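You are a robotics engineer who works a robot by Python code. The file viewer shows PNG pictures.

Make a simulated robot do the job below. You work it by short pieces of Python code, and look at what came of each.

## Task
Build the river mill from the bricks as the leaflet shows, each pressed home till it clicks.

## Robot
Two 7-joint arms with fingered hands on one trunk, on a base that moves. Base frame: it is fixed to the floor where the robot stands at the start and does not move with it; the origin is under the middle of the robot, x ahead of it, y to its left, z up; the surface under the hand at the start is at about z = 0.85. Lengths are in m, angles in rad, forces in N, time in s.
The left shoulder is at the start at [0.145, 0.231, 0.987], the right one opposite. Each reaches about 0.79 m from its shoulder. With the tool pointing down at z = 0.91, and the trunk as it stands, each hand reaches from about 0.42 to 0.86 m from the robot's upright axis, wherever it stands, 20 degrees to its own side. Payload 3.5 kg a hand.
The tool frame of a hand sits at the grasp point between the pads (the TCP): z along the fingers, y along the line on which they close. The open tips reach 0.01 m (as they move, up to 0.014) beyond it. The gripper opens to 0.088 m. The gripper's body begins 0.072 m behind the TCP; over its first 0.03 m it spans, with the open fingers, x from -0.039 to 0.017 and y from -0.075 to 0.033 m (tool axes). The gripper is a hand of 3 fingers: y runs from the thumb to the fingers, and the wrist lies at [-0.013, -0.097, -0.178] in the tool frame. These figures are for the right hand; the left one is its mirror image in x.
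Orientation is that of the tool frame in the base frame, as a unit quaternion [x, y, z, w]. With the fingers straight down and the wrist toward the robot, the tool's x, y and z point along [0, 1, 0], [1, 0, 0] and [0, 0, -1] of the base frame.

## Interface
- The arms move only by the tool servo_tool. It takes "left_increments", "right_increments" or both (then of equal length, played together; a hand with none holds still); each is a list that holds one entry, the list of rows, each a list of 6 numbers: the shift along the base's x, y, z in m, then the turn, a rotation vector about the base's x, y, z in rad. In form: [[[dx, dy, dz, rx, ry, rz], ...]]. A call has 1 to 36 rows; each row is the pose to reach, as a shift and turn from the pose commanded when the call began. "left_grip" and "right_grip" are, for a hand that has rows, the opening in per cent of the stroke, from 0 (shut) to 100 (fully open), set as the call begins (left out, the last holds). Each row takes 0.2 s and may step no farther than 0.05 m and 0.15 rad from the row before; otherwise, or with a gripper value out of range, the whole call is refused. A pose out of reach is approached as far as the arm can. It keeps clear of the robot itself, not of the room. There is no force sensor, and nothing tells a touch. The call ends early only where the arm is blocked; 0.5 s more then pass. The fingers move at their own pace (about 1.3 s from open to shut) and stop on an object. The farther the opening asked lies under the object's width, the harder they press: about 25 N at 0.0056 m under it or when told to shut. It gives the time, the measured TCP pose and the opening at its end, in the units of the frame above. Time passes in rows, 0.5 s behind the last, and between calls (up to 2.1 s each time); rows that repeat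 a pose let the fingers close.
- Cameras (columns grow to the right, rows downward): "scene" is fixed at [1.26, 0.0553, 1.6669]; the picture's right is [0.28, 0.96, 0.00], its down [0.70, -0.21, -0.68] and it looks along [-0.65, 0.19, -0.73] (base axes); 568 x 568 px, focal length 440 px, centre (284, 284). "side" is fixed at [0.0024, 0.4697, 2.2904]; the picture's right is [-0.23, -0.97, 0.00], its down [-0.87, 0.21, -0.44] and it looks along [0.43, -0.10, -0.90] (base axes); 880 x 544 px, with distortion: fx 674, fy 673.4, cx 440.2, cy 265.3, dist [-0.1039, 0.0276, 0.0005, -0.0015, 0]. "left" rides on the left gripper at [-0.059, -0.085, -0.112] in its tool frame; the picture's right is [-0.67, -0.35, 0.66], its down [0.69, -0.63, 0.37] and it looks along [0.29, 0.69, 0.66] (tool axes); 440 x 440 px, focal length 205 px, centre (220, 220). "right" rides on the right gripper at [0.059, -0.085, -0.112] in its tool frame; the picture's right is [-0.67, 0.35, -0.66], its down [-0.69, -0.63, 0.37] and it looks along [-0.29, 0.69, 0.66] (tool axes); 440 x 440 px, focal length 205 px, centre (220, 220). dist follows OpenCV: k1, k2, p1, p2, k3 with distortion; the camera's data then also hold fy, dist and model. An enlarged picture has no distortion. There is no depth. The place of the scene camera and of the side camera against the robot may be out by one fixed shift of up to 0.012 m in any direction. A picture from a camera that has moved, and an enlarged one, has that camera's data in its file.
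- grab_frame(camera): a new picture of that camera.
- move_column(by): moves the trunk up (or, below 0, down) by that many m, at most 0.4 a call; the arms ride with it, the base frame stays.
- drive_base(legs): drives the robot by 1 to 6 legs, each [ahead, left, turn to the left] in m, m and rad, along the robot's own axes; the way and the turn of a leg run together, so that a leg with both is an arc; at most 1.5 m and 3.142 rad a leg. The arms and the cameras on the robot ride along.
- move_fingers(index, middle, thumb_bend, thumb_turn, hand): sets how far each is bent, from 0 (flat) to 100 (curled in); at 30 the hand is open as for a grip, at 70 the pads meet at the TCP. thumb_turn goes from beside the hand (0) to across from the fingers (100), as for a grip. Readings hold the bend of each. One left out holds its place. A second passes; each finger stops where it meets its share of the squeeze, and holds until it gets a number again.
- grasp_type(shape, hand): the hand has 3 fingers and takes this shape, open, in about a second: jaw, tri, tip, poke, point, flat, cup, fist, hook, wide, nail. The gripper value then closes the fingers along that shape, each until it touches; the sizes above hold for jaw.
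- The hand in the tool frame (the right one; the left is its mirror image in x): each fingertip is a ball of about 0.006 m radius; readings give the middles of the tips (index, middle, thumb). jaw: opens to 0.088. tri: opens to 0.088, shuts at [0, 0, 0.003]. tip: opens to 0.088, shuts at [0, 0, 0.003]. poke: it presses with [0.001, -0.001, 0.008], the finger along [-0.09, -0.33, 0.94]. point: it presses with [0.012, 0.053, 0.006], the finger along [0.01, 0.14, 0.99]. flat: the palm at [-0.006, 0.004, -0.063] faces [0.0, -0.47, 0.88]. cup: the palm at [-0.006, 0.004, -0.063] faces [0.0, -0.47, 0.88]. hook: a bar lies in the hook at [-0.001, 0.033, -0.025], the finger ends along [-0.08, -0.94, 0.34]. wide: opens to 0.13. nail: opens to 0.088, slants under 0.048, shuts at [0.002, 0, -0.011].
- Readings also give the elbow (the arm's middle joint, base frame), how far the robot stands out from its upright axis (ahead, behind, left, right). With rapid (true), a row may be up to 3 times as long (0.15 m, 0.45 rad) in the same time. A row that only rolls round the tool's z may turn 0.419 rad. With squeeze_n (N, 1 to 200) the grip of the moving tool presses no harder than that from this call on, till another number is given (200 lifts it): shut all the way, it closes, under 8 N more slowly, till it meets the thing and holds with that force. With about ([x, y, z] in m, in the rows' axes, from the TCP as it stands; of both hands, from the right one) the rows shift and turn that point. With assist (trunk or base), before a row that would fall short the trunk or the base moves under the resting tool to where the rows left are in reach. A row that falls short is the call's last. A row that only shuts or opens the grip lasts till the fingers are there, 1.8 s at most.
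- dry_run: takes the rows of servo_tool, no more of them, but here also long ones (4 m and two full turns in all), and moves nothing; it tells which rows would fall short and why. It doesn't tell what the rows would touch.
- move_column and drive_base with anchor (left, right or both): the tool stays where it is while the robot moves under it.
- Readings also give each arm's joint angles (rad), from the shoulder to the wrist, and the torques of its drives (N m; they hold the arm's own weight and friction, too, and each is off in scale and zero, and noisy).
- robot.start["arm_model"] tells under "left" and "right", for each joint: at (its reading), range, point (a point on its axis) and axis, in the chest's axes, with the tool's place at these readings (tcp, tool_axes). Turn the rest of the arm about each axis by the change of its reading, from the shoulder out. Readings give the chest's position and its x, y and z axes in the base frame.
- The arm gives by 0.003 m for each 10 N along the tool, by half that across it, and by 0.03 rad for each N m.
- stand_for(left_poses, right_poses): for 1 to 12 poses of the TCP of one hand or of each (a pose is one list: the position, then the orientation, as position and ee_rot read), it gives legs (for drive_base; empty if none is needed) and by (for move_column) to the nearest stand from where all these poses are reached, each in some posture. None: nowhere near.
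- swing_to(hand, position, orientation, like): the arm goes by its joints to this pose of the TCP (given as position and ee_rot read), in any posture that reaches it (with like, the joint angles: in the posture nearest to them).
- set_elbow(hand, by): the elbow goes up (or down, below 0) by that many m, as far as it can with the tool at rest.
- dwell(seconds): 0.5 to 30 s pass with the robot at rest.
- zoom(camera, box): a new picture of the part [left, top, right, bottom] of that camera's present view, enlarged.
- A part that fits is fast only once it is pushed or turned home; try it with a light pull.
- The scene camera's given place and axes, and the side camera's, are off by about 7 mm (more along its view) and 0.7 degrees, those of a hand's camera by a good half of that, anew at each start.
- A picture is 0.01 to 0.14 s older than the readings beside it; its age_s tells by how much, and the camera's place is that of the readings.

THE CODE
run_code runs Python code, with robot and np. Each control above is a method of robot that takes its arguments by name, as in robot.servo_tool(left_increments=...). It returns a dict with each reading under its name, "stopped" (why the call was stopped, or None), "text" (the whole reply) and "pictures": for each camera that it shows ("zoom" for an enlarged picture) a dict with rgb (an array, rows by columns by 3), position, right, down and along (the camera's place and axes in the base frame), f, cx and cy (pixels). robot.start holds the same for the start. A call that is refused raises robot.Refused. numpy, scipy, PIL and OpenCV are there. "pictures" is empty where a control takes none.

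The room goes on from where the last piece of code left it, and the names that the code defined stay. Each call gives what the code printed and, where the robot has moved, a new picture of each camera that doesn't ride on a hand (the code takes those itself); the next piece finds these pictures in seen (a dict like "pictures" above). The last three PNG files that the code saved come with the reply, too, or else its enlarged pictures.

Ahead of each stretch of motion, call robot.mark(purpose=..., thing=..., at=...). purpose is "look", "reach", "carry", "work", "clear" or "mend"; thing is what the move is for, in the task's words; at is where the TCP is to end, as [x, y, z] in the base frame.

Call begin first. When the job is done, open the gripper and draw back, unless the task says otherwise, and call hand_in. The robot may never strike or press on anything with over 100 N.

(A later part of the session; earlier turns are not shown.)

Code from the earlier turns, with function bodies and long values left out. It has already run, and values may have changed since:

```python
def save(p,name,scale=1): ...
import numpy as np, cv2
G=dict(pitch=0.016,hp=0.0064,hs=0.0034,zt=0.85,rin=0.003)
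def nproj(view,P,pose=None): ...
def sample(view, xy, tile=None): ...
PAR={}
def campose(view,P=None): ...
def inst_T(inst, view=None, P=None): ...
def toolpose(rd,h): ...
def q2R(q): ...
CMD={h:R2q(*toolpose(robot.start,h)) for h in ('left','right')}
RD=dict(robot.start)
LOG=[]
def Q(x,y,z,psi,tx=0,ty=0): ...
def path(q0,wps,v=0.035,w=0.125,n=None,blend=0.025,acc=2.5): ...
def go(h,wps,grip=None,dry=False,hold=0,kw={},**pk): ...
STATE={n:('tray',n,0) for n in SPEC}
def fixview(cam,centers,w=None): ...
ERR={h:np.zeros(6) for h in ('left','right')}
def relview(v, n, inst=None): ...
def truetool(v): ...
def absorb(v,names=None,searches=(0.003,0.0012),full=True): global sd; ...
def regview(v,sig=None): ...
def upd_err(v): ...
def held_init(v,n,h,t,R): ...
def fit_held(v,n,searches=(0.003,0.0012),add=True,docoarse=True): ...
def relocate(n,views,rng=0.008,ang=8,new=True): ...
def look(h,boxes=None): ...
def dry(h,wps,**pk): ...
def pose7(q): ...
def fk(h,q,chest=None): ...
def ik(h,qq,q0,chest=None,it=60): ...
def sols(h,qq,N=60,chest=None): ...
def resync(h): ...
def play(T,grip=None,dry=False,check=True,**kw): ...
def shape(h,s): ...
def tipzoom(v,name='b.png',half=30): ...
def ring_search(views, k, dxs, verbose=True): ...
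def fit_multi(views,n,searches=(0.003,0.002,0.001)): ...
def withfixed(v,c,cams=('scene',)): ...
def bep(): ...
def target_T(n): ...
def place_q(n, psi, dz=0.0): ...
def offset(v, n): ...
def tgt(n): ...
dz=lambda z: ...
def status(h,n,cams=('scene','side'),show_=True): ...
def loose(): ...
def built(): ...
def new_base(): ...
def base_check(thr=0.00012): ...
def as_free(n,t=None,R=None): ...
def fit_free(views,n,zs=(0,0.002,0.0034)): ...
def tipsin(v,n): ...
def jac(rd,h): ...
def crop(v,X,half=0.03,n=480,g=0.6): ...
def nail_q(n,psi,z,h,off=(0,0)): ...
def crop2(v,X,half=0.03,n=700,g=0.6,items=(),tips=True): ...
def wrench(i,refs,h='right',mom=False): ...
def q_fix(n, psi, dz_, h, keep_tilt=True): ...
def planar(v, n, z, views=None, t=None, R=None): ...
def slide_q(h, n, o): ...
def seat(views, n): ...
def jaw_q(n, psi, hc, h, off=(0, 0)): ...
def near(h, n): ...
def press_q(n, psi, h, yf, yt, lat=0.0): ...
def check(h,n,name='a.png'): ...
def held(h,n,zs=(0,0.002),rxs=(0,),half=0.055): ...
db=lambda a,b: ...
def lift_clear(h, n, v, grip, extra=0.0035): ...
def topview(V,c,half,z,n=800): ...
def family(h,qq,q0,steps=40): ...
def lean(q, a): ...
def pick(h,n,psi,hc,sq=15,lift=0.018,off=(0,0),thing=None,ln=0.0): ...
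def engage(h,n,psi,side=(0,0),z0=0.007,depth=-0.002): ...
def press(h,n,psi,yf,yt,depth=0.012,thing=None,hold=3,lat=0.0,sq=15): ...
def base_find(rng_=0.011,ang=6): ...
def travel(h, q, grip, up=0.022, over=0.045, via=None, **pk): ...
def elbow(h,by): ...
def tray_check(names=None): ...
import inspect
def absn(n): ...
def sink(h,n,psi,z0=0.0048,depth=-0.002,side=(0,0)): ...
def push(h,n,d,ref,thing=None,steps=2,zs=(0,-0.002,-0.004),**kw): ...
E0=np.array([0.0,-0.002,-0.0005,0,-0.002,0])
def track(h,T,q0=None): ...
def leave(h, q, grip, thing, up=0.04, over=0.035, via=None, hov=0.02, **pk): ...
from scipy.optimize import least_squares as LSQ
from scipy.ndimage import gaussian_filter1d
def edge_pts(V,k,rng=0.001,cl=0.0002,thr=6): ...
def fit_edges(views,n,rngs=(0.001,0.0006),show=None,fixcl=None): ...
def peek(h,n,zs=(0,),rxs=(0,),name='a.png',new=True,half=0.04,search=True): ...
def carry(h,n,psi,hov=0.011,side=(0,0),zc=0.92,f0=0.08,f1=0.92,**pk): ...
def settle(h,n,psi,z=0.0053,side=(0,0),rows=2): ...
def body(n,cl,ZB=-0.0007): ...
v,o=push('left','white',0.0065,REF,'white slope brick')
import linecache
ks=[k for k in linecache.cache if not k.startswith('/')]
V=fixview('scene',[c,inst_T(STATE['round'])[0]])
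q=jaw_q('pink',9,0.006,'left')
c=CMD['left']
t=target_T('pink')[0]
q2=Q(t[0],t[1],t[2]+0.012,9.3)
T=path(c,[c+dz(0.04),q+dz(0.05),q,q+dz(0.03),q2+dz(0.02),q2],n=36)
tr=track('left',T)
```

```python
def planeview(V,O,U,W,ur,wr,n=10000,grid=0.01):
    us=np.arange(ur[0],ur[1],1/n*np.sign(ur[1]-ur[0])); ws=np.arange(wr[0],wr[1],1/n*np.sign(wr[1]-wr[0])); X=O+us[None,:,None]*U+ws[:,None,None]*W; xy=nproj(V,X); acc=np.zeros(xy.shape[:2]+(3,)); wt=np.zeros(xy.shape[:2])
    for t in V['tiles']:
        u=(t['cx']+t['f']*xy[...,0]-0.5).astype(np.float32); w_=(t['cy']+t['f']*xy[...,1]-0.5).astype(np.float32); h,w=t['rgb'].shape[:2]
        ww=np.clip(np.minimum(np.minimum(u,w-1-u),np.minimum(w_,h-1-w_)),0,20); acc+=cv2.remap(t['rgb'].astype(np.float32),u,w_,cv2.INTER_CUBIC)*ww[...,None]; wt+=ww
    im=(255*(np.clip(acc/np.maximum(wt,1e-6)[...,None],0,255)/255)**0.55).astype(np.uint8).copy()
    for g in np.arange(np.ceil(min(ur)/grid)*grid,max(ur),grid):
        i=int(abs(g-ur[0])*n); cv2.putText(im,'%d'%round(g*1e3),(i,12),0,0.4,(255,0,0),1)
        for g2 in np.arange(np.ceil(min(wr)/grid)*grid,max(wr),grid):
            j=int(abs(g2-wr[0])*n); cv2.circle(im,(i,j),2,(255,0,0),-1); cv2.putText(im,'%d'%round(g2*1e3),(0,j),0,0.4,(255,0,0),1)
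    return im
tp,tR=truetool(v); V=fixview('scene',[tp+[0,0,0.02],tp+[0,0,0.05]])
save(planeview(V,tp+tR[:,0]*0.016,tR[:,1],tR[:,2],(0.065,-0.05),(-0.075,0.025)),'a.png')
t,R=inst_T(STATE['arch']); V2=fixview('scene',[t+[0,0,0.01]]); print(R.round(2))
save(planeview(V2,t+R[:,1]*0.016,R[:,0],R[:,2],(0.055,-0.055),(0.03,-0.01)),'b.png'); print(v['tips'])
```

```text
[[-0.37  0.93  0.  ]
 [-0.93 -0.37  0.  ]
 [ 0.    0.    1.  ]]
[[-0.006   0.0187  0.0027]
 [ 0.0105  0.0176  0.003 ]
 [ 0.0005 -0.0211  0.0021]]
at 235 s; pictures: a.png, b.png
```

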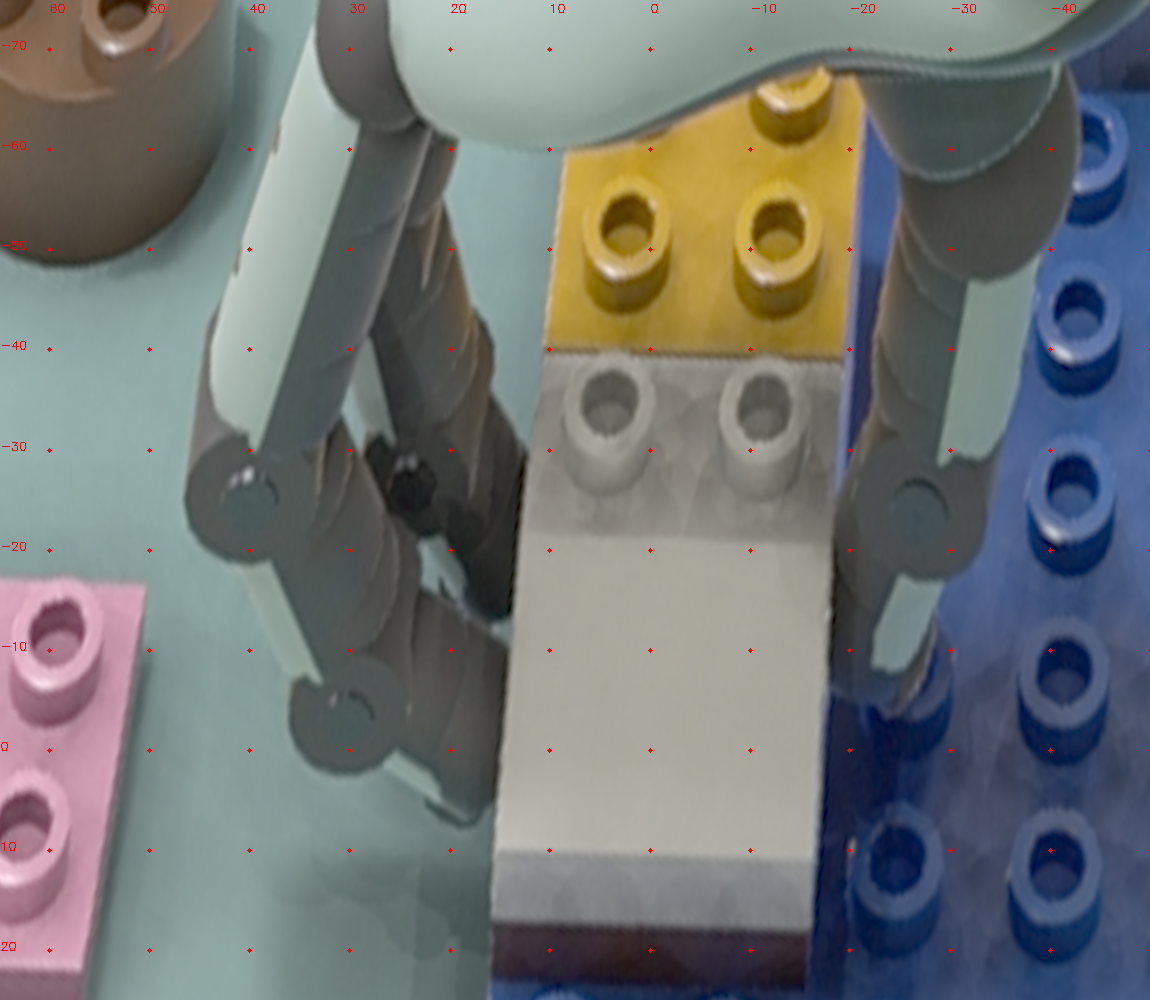

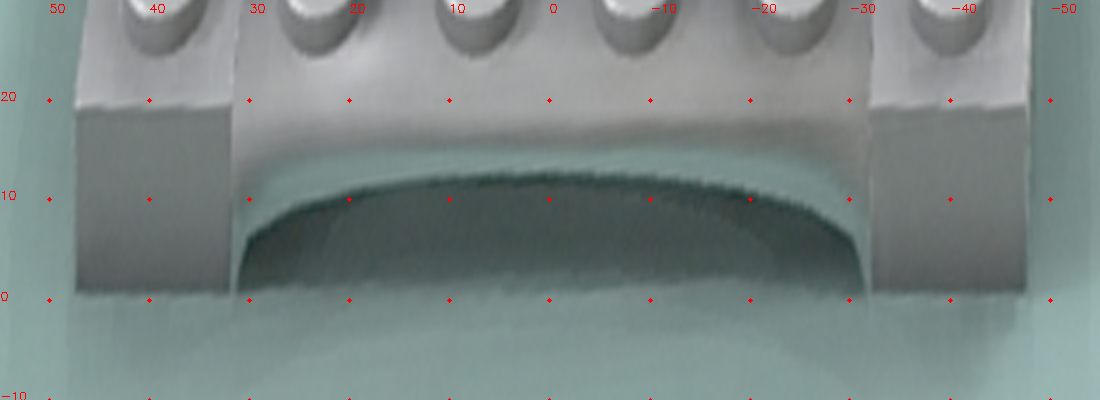

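```python
def leave_T(h,q,up=0.04,over=0.035,via=None,hov=0.02,**pk):
    c=CMD[h].copy(); w=[c+dz(up)]+(via or [])+[q+dz(hov+over),q+dz(hov)]
    T=path(c,w,blend=0.015,**pk); T=np.vstack([c+dz(0.001),c+dz(0.005),T[np.argmax(T[:,2]>c[2]+0.011):]])
    tr=track(h,T); print('rows',len(T),'elbow min %.2f'%min(e[2] for _,e,m,j in tr),'margin %.2f'%min(m for _,e,m,j in tr)); return T
def leave(h,q,grip,thing,**pk):
    T=leave_T(h,q,**pk); robot.mark(purpose='reach',thing=thing,at=[float(x) for x in q[:3]])
    play({h:T},None if grip is None else {h:grip}); print(RD[h+'_elbow'],RD[h+'_joint angles'])
qa=jaw_q('arch',-22,0.014,'left',(-0.0365,0))-E0; print(qa)
TL=leave_T('left',qa,up=0.045,hov=0.02)
t,R=inst_T(STATE['pink']); qp=Q(t[0],t[1],t[2]+0.0085,np.degrees(PAR[STATE['pink']][2]))-ERR['right']; c=CMD['right'].copy()
TR=path(c,[qp+dz(0.06),qp+dz(0.015)],blend=0.02); TR=np.vstack([np.tile(c,(max(0,len(TL)-len(TR)+1),1)),TR]); tr=track('right',TR); print(len(TL),len(TR),[(e.round(2).tolist(),round(float(m),2),int(j)) for _,e,m,j in tr[-8::2]+tr[-1:]])
play({'left':TL,'right':TR},dry=True)
t2=target_T('pink')[0]; q2=Q(t2[0],t2[1],t2[2]+0.009,9.3); print(dry('right',[qp+dz(0.06),qp,qp+dz(0.04),q2+dz(0.03),q2],n=30))
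tr=track('right',path(c,[qp+dz(0.06),qp,qp+dz(0.04),q2+dz(0.03),q2],n=30)); print([(e.round(2).tolist(),round(float(m),2),int(j)) for _,e,m,j in tr[::3]+tr[-1:]],tr[-1][0].round(2))
```

```text
[ 0.77991238  0.22578913  0.87621682  0.          0.002      -0.38268207]
rows 16 elbow min 1.03 margin 0.45
16 17 [([0.29, -0.45, 1.14], 0.42, 1), ([0.32, -0.43, 1.13], 0.53, 7), ([0.35, -0.41, 1.12], 0.46, 7), ([0.36, -0.41, 1.1], 0.54, 7), ([0.36, -0.41, 1.1], 0.55, 7)]
DRY 17 ok
ok
[([0.26, -0.46, 1.14], 0.31, 1), ([0.28, -0.45, 1.14], 0.4, 1), ([0.31, -0.44, 1.14], 0.5, 1), ([0.33, -0.42, 1.13], 0.5, 7), ([0.35, -0.41, 1.11], 0.47, 7), ([0.36, -0.41, 1.1], 0.57, 7), ([0.36, -0.41, 1.11], 0.52, 7), ([0.35, -0.42, 1.12], 0.53, 4), ([0.34, -0.41, 1.13], 0.37, 4), ([0.35, -0.41, 1.13], 0.26, 4), ([0.35, -0.41, 1.12], 0.24, 4)] [ 2.34  1.25 -1.7   2.27 -2.27  1.38 -2.05]
at 235 s; pictures: scene, side
```

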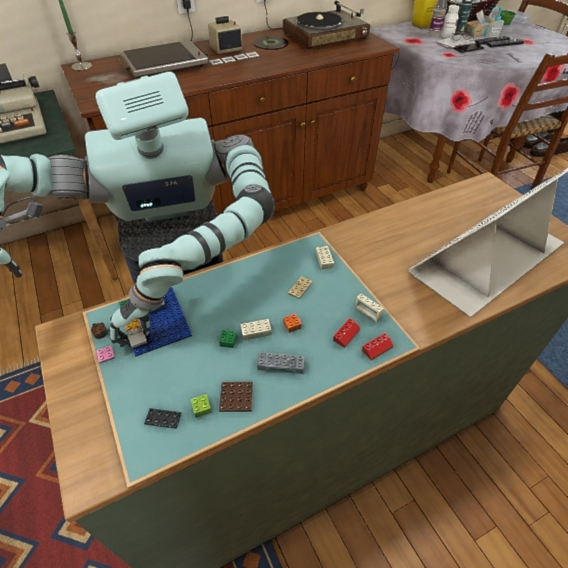

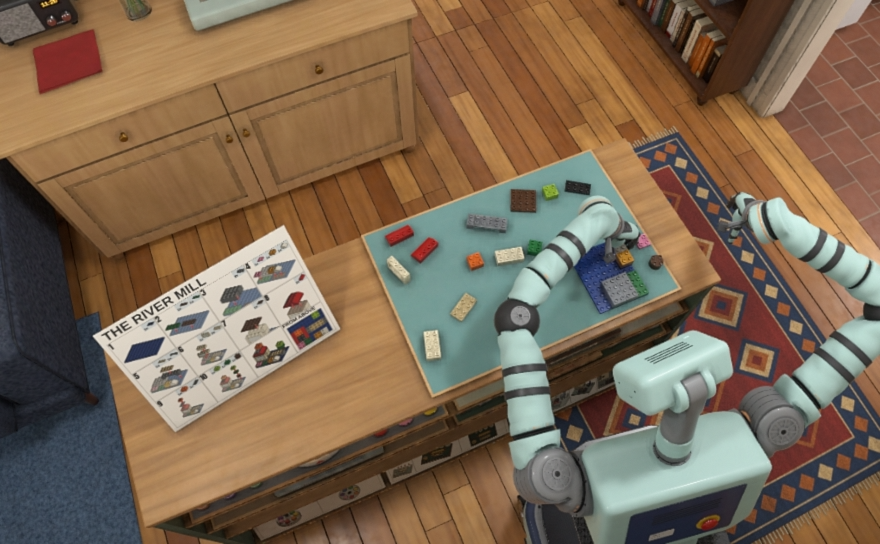

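```python
robot.mark(purpose='reach',thing='pink 2x2 plate',at=[float(x) for x in qp[:3]])
shape('right','tip')
play({'left':TL,'right':TR},{'left':48,'right':46}); print(RD['left_elbow'],RD['right_elbow'])
base_check(); V=fixview('scene',[target_T('white')[0]+[0,0,0.02]]); seat([V],'amber')
v=near('right','pink')
```

```text
right t 236.0 pos [ 0.5606 -0.3004  1.0294] psi -25.2 err mm [ 0.6 -0.4 -0.6] mrad [-0. -7. -3.] gap 0.0862 tips [[0.7, 48.1, 1.4], [-7.9, -2.3, -35.7], [0.3, -50.7, 1.0]]
left t 240.6 pos [0.7816 0.2251 0.8969] psi -22.0 err mm [ 1.7 -0.7  0.7] mrad [-1.  2. -2.] gap 0.0416 tips [[-4.9, 26.9, 3.0], [9.3, 27.2, 2.6], [-0.2, -28.1, 2.2]]
right t 240.6 pos [ 0.6362 -0.1656  0.8834] psi 9.4 err mm [-0.  -1.5  1. ] mrad [ 6. -7. -3.] gap 0.0401 tips [[-0.5, 25.2, 2.7], [-8.5, -2.9, -39.3], [0.9, -27.8, 3.0]]
[0.4162, 0.3437, 1.0562] [0.3514, -0.4258, 1.093]
base moved mm [0.02 0.16] deg 0.08 n 46 NEW
amber seat: z 0.01 +- 0.23 lean [0.08 0.18] res [0.1 0.3 0.1 0.2]
[('base', 20, 0.5), ('amber', 4, 0.7), ('white', 2, 0.5), ('big', 5, 0.6), ('lime', 4, 0.5), ('round', 4, 0.9)] dv [-0.1  0.9 -0.2 -1.  -0.1  1.2]
err [-1.9 -0.2 -0.6  4.4 -6.8 -2.5]
pink coarse [0.984 0.    0.    0.   ] [('right', 3, np.float64(0.5)), ('scene', 2, np.float64(0.7))] [ 0.6354 -0.1631  0.1573]
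moved [ 0.  -0.  -2.4]
tips in part frame [[23.9, -1.3, 21.5], [-4.4, -9.7, 63.3], [-29.1, -0.2, 20.9]] part z over mat 0.0
at 241 s; pictures: scene, side, a.png
```

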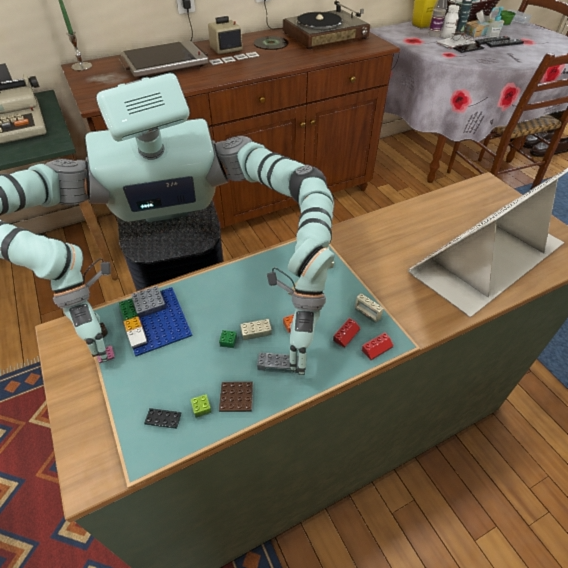

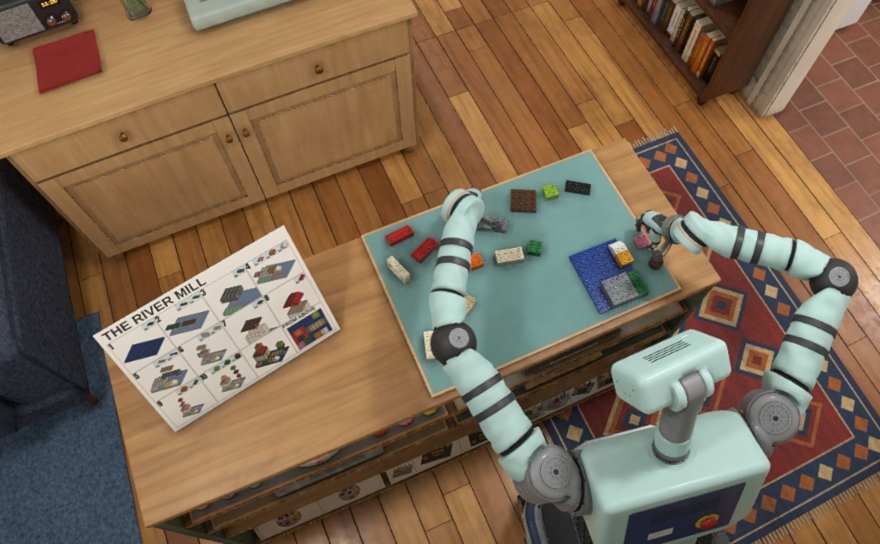

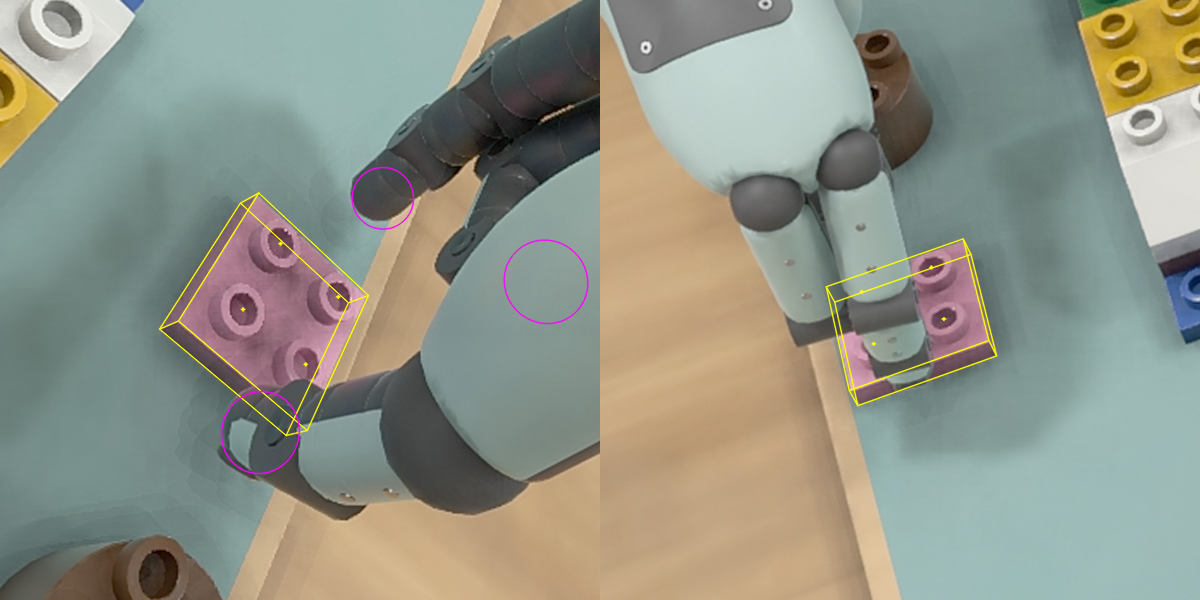

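```python
t,R=inst_T(STATE['pink']); c=CMD['right'].copy(); q=c+np.r_[R@[0.0018,0.0006,-0.0166],-ERR['right'][3],-ERR['right'][4],0]; REF=len(LOG)-1
m=q.copy(); m[2]=q[2]+0.011
go('right',[m,q],n=3,blend=0); print('force',wrench(len(LOG)-1,[REF],'right')[0])
play({'right':np.array([q,q+dz(-0.0005),q+dz(-0.001)])},{'right':0},squeeze_n=8); print('force',wrench(len(LOG)-1,[REF],'right')[0])
v=peek('right','pink',half=0.045)
```

```text
right t 241.4 pos [ 0.6369 -0.1638  0.8688] psi 9.5 err mm [-1.  -0.6  3. ] mrad [ 11. -10.  -1.] gap 0.0401 tips [[-0.5, 25.2, 2.7], [-8.5, -2.9, -39.3], [0.2, -27.5, 3.7]]
force [ 0.1 -0.  -3.2]
right t 242.5 pos [ 0.6389 -0.1628  0.868 ] psi 9.5 err mm [1.  0.4 3.2] mrad [ 11. -13.  -1.] gap 0.0267 tips [[-1.2, 22.5, 4.9], [-8.5, -2.9, -39.3], [-0.4, -20.8, 2.6]]
force [ 1.9  2.3 -7.5]
[('base', 19, 0.6), ('amber', 4, 0.6), ('white', 2, 0.7), ('big', 2, 1.0), ('lime', 3, 0.5)] dv [-0.3  0.8  1.3 -1.8  0.7 -0.2]
err [ -0.5   0.2   2.4  12.5 -11.4  -0.7]
search [0.726  0.0036 0.     0.    ] [0 0 0 0 0 0]
pink in hand [('right', 3, 0.0)] t [0.05 1.34 9.04] rot deg [ 0.45 -0.56 -0.45] sd [0.56 0.85 1.  ] [0.75 0.66 0.27]
pink edges [53, 38] inl 84/104 shift [-0.1   0.26  0.25 -3.08  4.81 -2.1 ] sd [0.06 0.08 0.09 4.73 5.3  3.01] cl 0.20
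tips in part frame [[20.9, -1.2, 4.6], [-5.0, -9.2, 48.4], [-22.5, -0.4, 6.5]] part z over mat 0.2
at 243 s; pictures: scene, side, a.png
```

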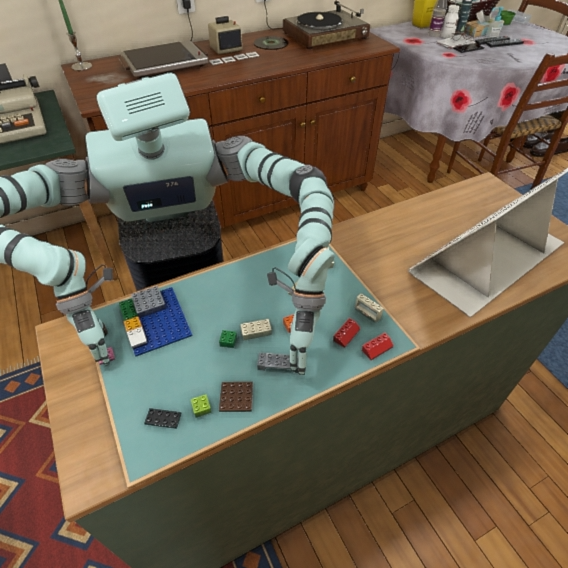

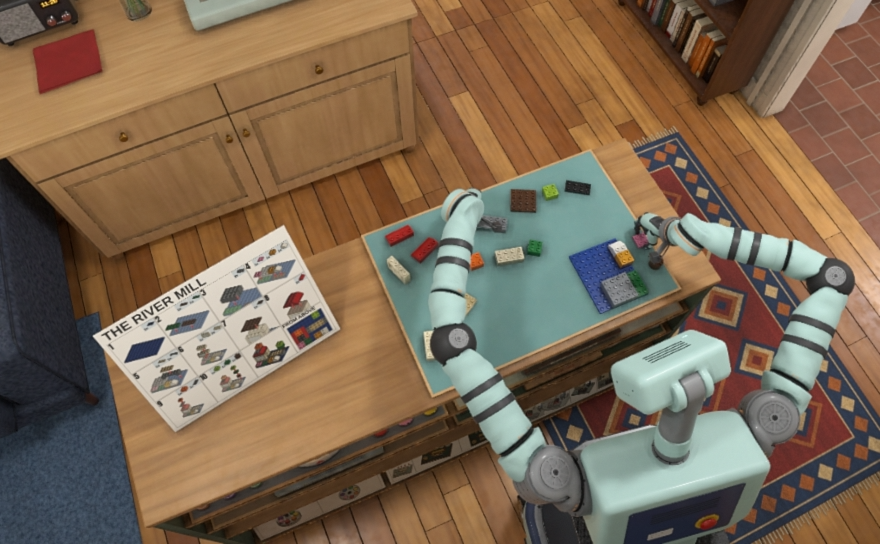

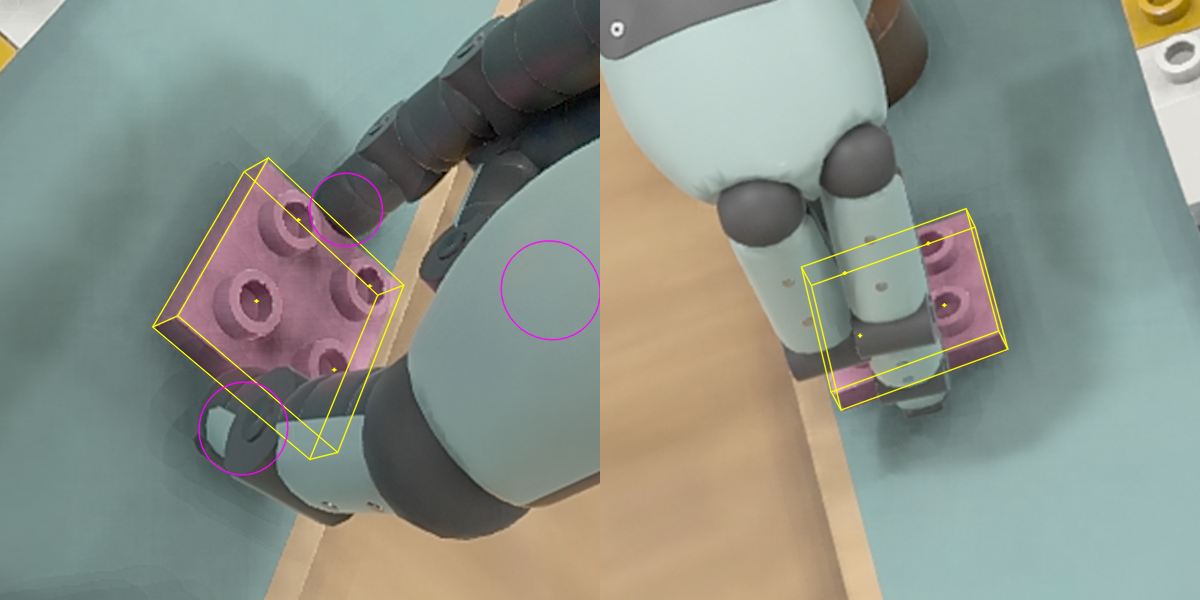

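```python
c=CMD['right'].copy(); robot.mark(purpose='carry',thing='pink 2x2 plate',at=[float(x) for x in target_T('pink')[0]+[0,0,0.009]])
play({'right':np.array([c+dz(z) for z in (0.0025,0.005,0.011,0.017)])})
v=peek('right','pink',zs=(0,0.002,0.005,0.014),rxs=(0,0.1,-0.1),new=False,half=0.045); upd_err(v)
```

```text
right t 243.8 pos [ 0.6368 -0.1648  0.8825] psi 9.5 err mm [-1.1 -1.6  0.7] mrad [11. -7. -1.] gap 0.0192 tips [[-0.4, 13.8, 3.1], [-6.9, -2.0, -47.9], [0.2, -15.0, 2.8]]
[('base', 20, 0.6), ('amber', 4, 0.4), ('white', 2, 0.7), ('big', 4, 0.3), ('lime', 4, 0.4)] dv [ 0.  -0.  -0.4 -1.1  1.  -1.3]
err [-1.8 -0.7  0.1 10.3 -5.5 -2.3]
search [ 0.5558 -0.0009  0.0006  0.    ] [ 0.     0.     0.005 -0.1    0.     0.   ]
pink in hand [('right', 3, 0.9), ('scene', 2, 1.2)] t [-0.62 -0.4  13.73] rot deg [-0.99 -7.74 -0.33] sd [0.1  0.11 0.1 ] [0.5  0.64 0.24]
pink edges [54, 39] inl 99/110 shift [ 0.03  0.04  0.08  1.18 11.39 -2.94] sd [0.04 0.05 0.06 4.89 5.32 2.92] cl 0.20
tips in part frame [[14.3, -1.2, 10.5], [-0.9, -14.4, 60.3], [-14.5, -0.7, 11.2]] part z over mat 10.4
at 244 s; pictures: scene, side, a.png
```

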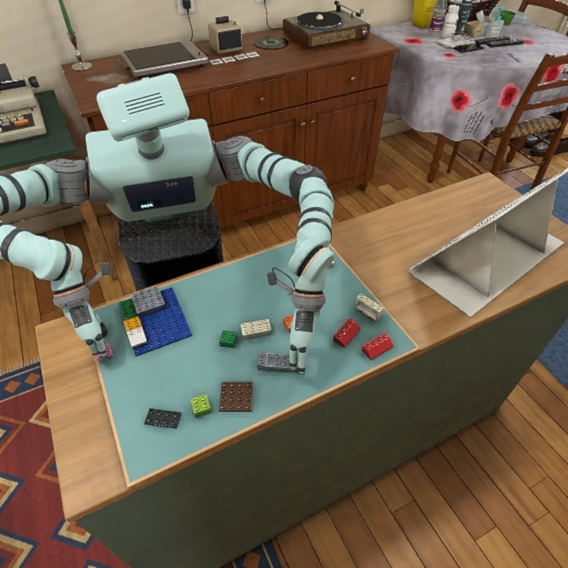

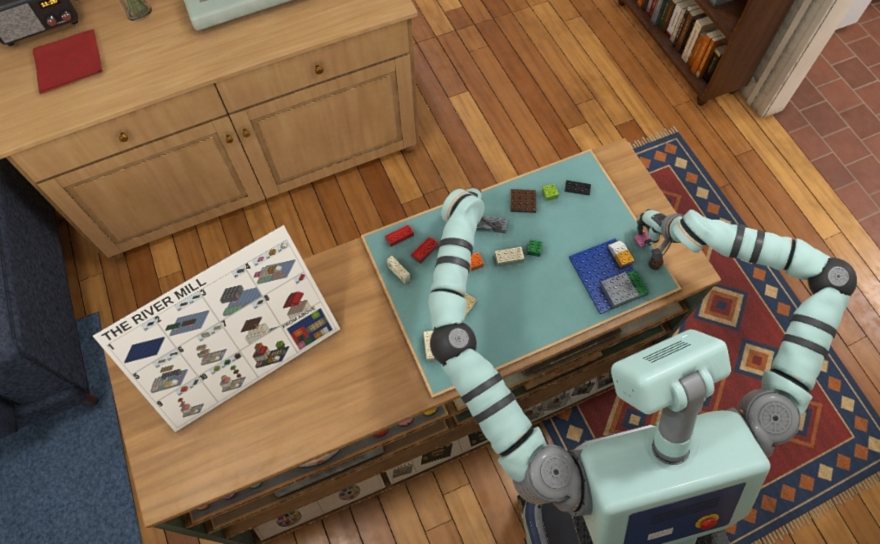

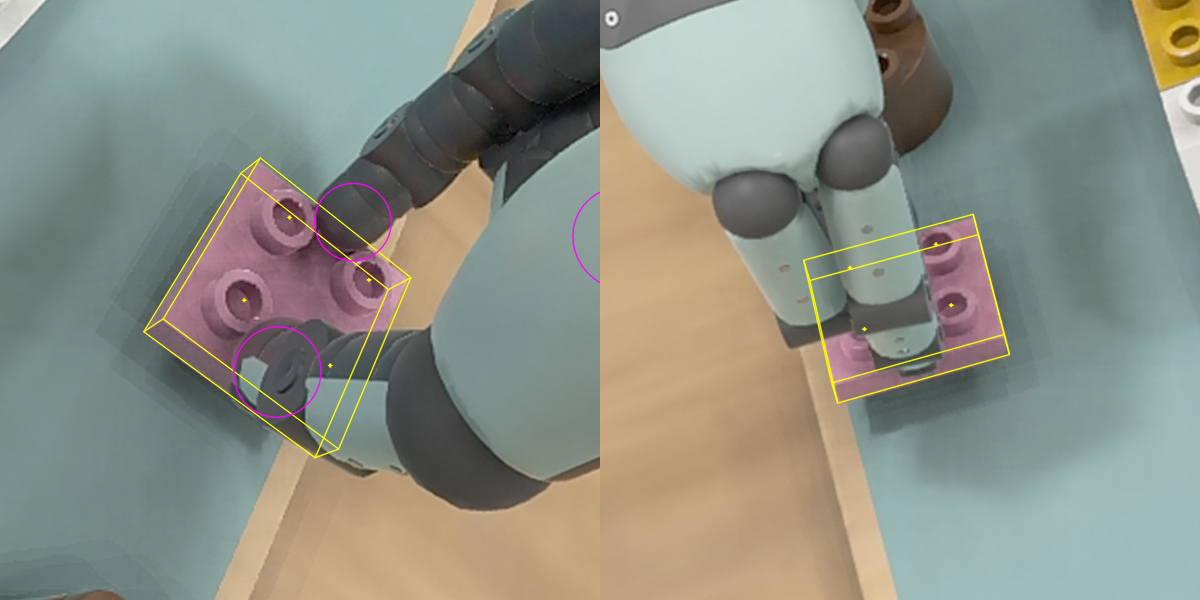

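```python
q=place_q('pink',9,0.0075)-np.array([-0.0012,0.0,-0.0005,0.004,-0.005,-0.002])+db(0,-0.003); c=CMD['right'].copy(); print(q.round(4))
w1=q+db(0.094,-0.034)+dz(0.004); w1[3:]=c[3:]+0.3*(q-c)[3:]; w2=q+db(0.044,-0.032)+dz(0.004); w2[3:]=c[3:]+0.7*(q-c)[3:]; w3=q+db(0.006,-0.006)+dz(0.003)
go('right',[w1,w2,w3,q],blend=0.01,v=0.032)
base_check(); v,o=held('right','pink',zs=(0,0.0015),half=0.045)
```

```text
[ 0.5162 -0.1142  0.8923  0.1254  0.0382  0.1668]
right t 245.9 pos [ 0.5165 -0.1151  0.8938] psi 8.9 err mm [ 0.3 -0.9  1.5] mrad [  6. -11. -11.] gap 0.0 tips [[1.0, 1.0, 2.9], [-7.1, -3.2, -46.6], [-1.2, -4.9, 2.2]]
base moved mm [-0. -0.] deg -0.01 n 46 same
[('base', 40, 0.5), ('gplate', 5, 0.3), ('gray1', 8, 0.7), ('gray2', 8, 0.7), ('amber', 4, 0.5), ('white', 2, 0.2), ('arch', 3, 0.8), ('cream1', 8, 0.4), ('big', 1, 1.1), ('green', 4, 0.9)] dv [ 0.2 -0.2 -0.2 -1.2 -0.7 -0.6]
err [-1.9 -0.1 -0.3  6.7 -6.8 -8.2]
search [ 0.2079 -0.0039  0.0045 -0.1396] [0.    0.    0.002 0.    0.    0.   ]
pink in hand [('right', 1, 0.0)] t [ 4.76 -4.21 18.81] rot deg [-2.74 -7.67  1.23] sd [4.41 5.24 8.06] [11.1  11.31 11.28]
pink edges [47, 37] inl 71/93 shift [  1.22   0.16  -0.35   9.08  41.73 -42.62] sd [ 0.07  0.08  0.11  7.11 10.74  5.62] cl 0.20
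tips in part frame [[5.5, -6.6, 14.8], [2.9, -19.6, 63.3], [-0.4, -8.8, 15.5]] part z over mat 16.8
pink off home: mm [-4.41  4.16  3.98] yaw 0.23 lean deg [-1.41 -1.95]
at 246 s; pictures: scene, side, a.png
```

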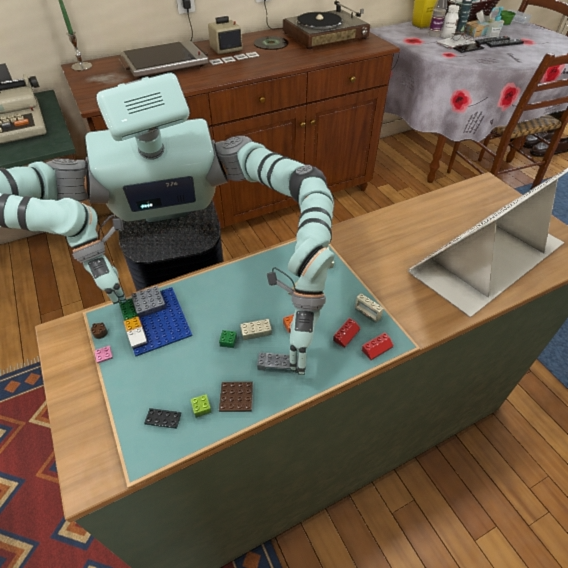

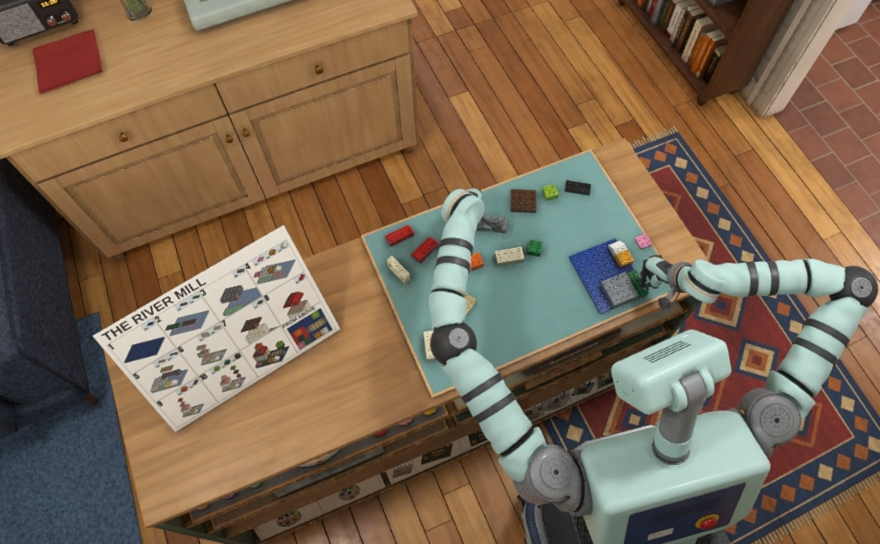

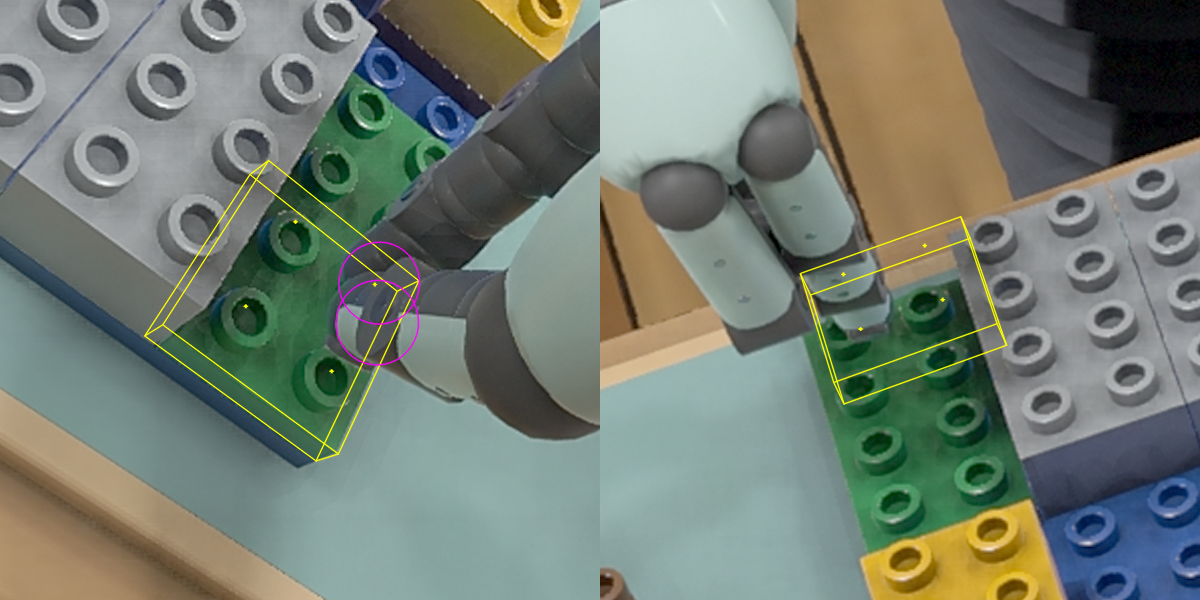

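```python
kk=[k for k in PAR if k[0]=='tray' and k[1]=='pink']; STATE['pink']=kk[-1]; print(kk)
c=inst_T(STATE['pink'])[0]; V=fixview('scene',[c]); V2=fixview('side',[c])
relocate('pink',[V,V2],0.008,12); k=STATE['pink']
save(np.hstack([crop2(V,c,0.045,700,items=[k]),crop2(V2,c,0.045,700,items=[k])]),'a.png')
```

```text
[('tray', 'pink', 0), ('tray', 'pink', 1), ('tray', 'pink', 2)]
pink coarse [ 1.4097 -0.0018 -0.0039 -0.0175] [('scene', 4, np.float64(0.2)), ('side', 4, np.float64(0.2))] [ 0.6344 -0.1671  0.1409]
at 246 s; pictures: a.png
```

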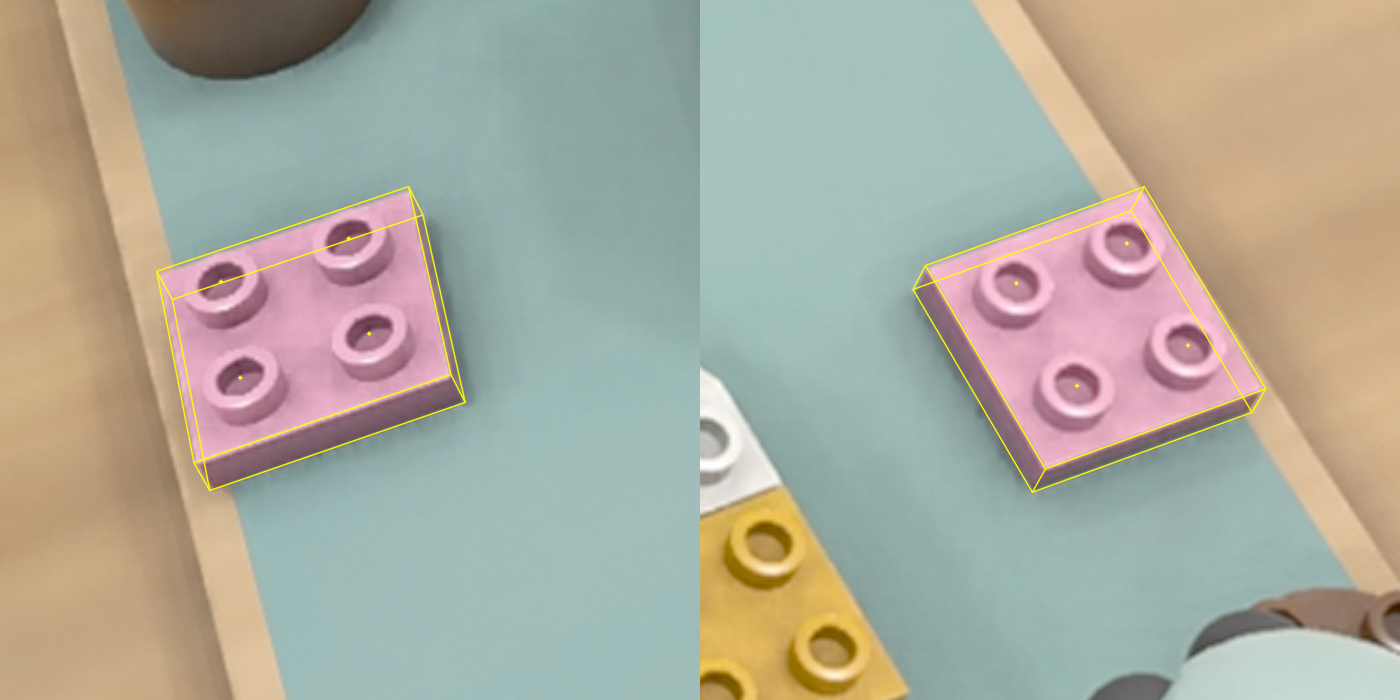

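```python
ims=[]
cc=np.array([0.68,-0.178,G['zt']]); Va=fixview('scene',[cc]); Vb=fixview('side',[cc])
vr=look('right'); absorb(vr,absn('pink'),full=False)
e1=np.array([np.cos(0.175),np.sin(0.175),0]); e2=np.array([-e1[1],e1[0],0])
for V_ in (Va,Vb): ims.append(planeview(V_,cc,e2,e1,(0.02,-0.025),(0.02,-0.02),n=14000,grid=0.005))
save(np.hstack(ims),'a.png')
for V_ in (Va,Vb): p=campose(V_)[0]-cc; print(p@e1,p@e2,p[2],'lateral per height',p@e2/p[2])
cc2=np.array([0.49,-0.21,G['zt']]); print(campose(vr)[0])
save(robot.grab_frame(camera='right')['pictures']['right']['rgb'],'b.png',2)
```

```text
[('base', 40, 0.5), ('gplate', 5, 0.3), ('gray1', 8, 0.7), ('gray2', 8, 0.7), ('amber', 4, 0.5), ('white', 2, 0.2), ('arch', 3, 0.9), ('cream1', 8, 0.4), ('big', 1, 1.0), ('green', 4, 1.0)] dv [ 0.2 -0.2 -0.2 -1.2 -0.7 -0.6]
0.6048276250029871 0.12834902275914745 0.7973957728016166 lateral per height 0.16096024977433546
-0.5638698903595224 0.7573340140652516 1.4277231784777182 lateral per height 0.5304487771030965
[ 0.42068576 -0.08146393  1.02028766]
at 246 s; pictures: a.png, b.png
```

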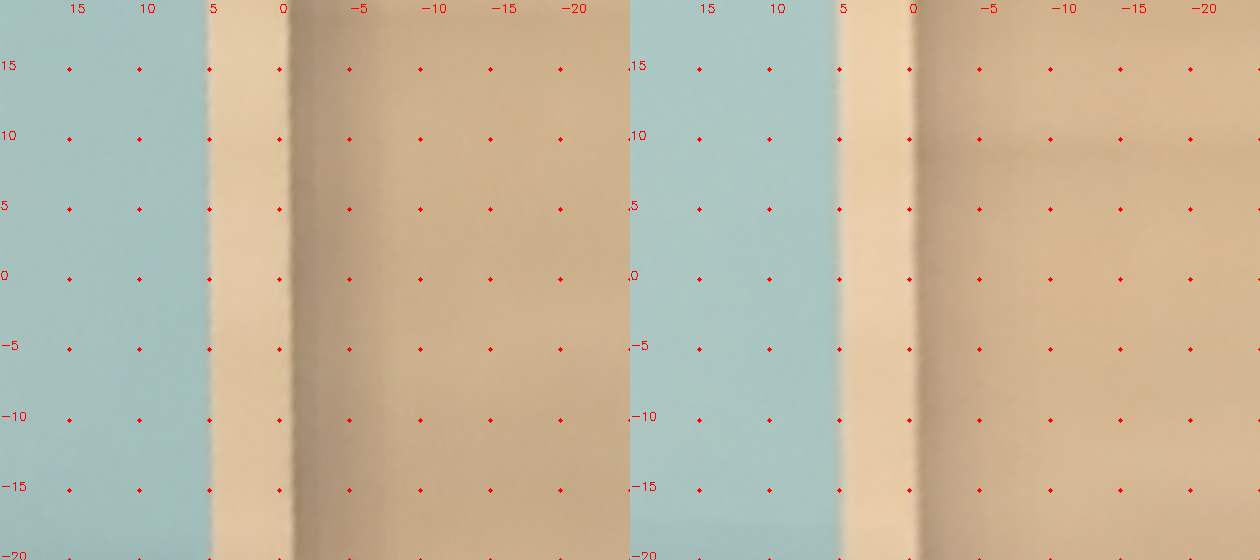

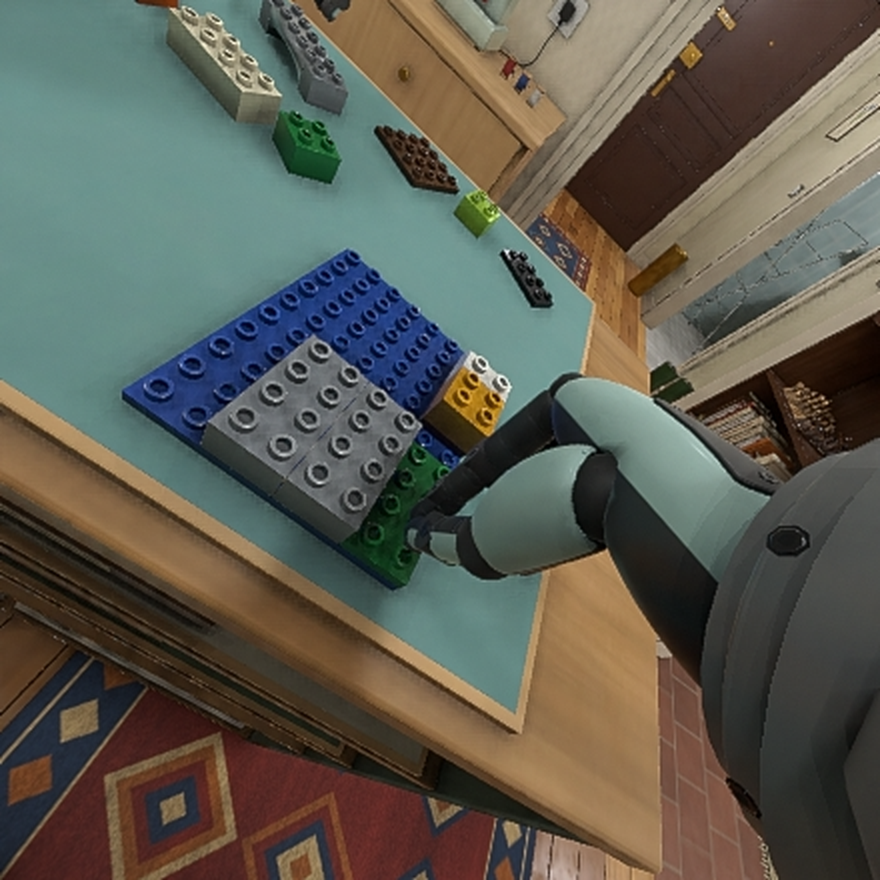

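```python
def edge_line(P0,P1,rng=0.006,N=25,cam='scene'):
    # outer edge of the light border; P0->P1 with the board on the left
    P0=np.r_[P0,G['zt']-0.0007]; P1=np.r_[P1,G['zt']-0.0007]; u=(P1-P0)/np.linalg.norm(P1-P0); w=np.array([-u[1],u[0],0]); pts=[]; inner=[]
    for s in np.linspace(0,1,N):
        c=P0+s*(P1-P0)
        if not pts or np.linalg.norm(c-cl)>0.03: cl=c+u*0.015; V=fixview(cam,[cl])
        ss=np.linspace(-rng,rng+0.008,141); P=sample(V,nproj(V,c+ss[:,None,None]*w+np.linspace(-0.002,0.002,9)[None,:,None]*u))
        if P is None: continue
        pr=P.mean(1); g=gaussian_filter1d(pr[:,0]-pr[:,1],2,order=1); i=g.argmin()
        if g[i]<-1.5: pts.append(c+ss[i]*w)
    pts=np.array(pts); x=(pts-P0)@u; y=(pts-P0)@w; r=LSQ(lambda p:(p[0]+p[1]*x-y)*1e3,[np.median(y),0],loss='cauchy',f_scale=0.2)
    a=np.arctan2(u[1],u[0])+r.x[1]; O=P0+w*(r.x[0]-0.0059); print('edge',O.round(4),'angle',round(a,4),'n',len(pts),'res',np.median(np.abs(r.fun)).round(2)); return O,a
EDGE={}
EDGE['right']=edge_line([0.66,-0.182],[0.84,-0.147])
O,a=EDGE['right']; e1=np.array([np.cos(a),np.sin(a),0]); e2=np.array([-e1[1],e1[0],0]); t,R=inst_T(STATE['pink']); print('pink centre inside by',(t-O)@e2)
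c0=O+e1*((t-O)@e1); save(planeview(fixview('scene',[c0]),c0,e2,e1,(0.04,-0.02),(0.035,-0.035),n=12000,grid=0.005),'a.png')
```

```text
edge [ 0.6601 -0.1827  0.857 ] angle 0.1842 n 25 res 0.04
pink centre inside by 0.020041975592326972
at 246 s; pictures: a.png
```

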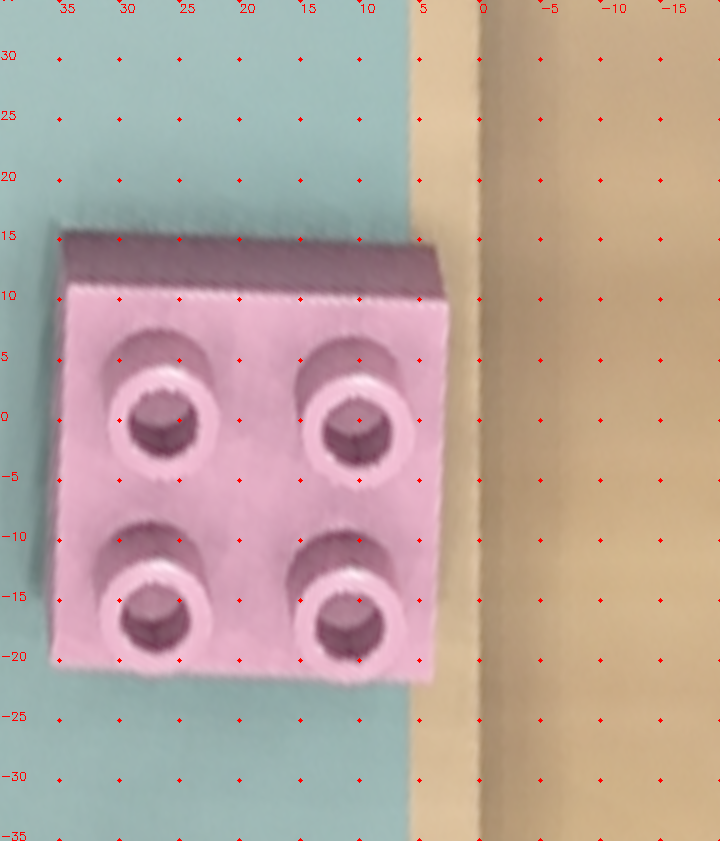

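```python
ER=np.array([-0.0015,-0.0002,-0.0005,0.0044,-0.0068,-0.0025])
t,R=inst_T(STATE['pink']); p=t+R@[0.0005,0.003,0.0103]; q=Q(*p,np.degrees(PAR[STATE['pink']][2]))-ER; c=CMD['right'].copy()
robot.mark(purpose='mend',thing='pink 2x2 plate',at=[float(x) for x in q[:3]])
w1=c+db(0.004,-0.012)+dz(0.018); w2=q+dz(0.045)+db(-0.02,0)
go('right',[w1,w2,q+dz(0.015),q],grip=46,blend=0.012); REF=len(LOG)-1
v=near('right','pink')
```

```text
right t 247.8 pos [ 0.6345 -0.1635  0.8679] psi 8.3 err mm [-1.4  0.3 -0.6] mrad [10. -9.  1.] gap 0.0393 tips [[0.2, 26.7, 2.8], [-6.9, -2.3, -40.2], [0.3, -26.9, 2.0]]
[('base', 20, 0.4), ('amber', 4, 1.0), ('white', 2, 0.4), ('big', 1, 1.5), ('lime', 3, 1.0), ('round', 4, 0.7)] dv [-0.3  0.7 -0.5 -0.5 -2.1  0.8]
err [-1.6  1.4 -1.6  9.2 -5.3  2.1]
pink coarse [0.5269 0.     0.     0.    ] [('right', 3, np.float64(0.1))] [ 0.6344 -0.1672  0.1406]
moved [ 0.  -0.1 -0.3]
tips in part frame [[27.3, 5.1, 6.4], [-1.6, -2.4, 49.4], [-26.3, 4.9, 7.3]] part z over mat 0.0
at 248 s; pictures: scene, side, a.png
```

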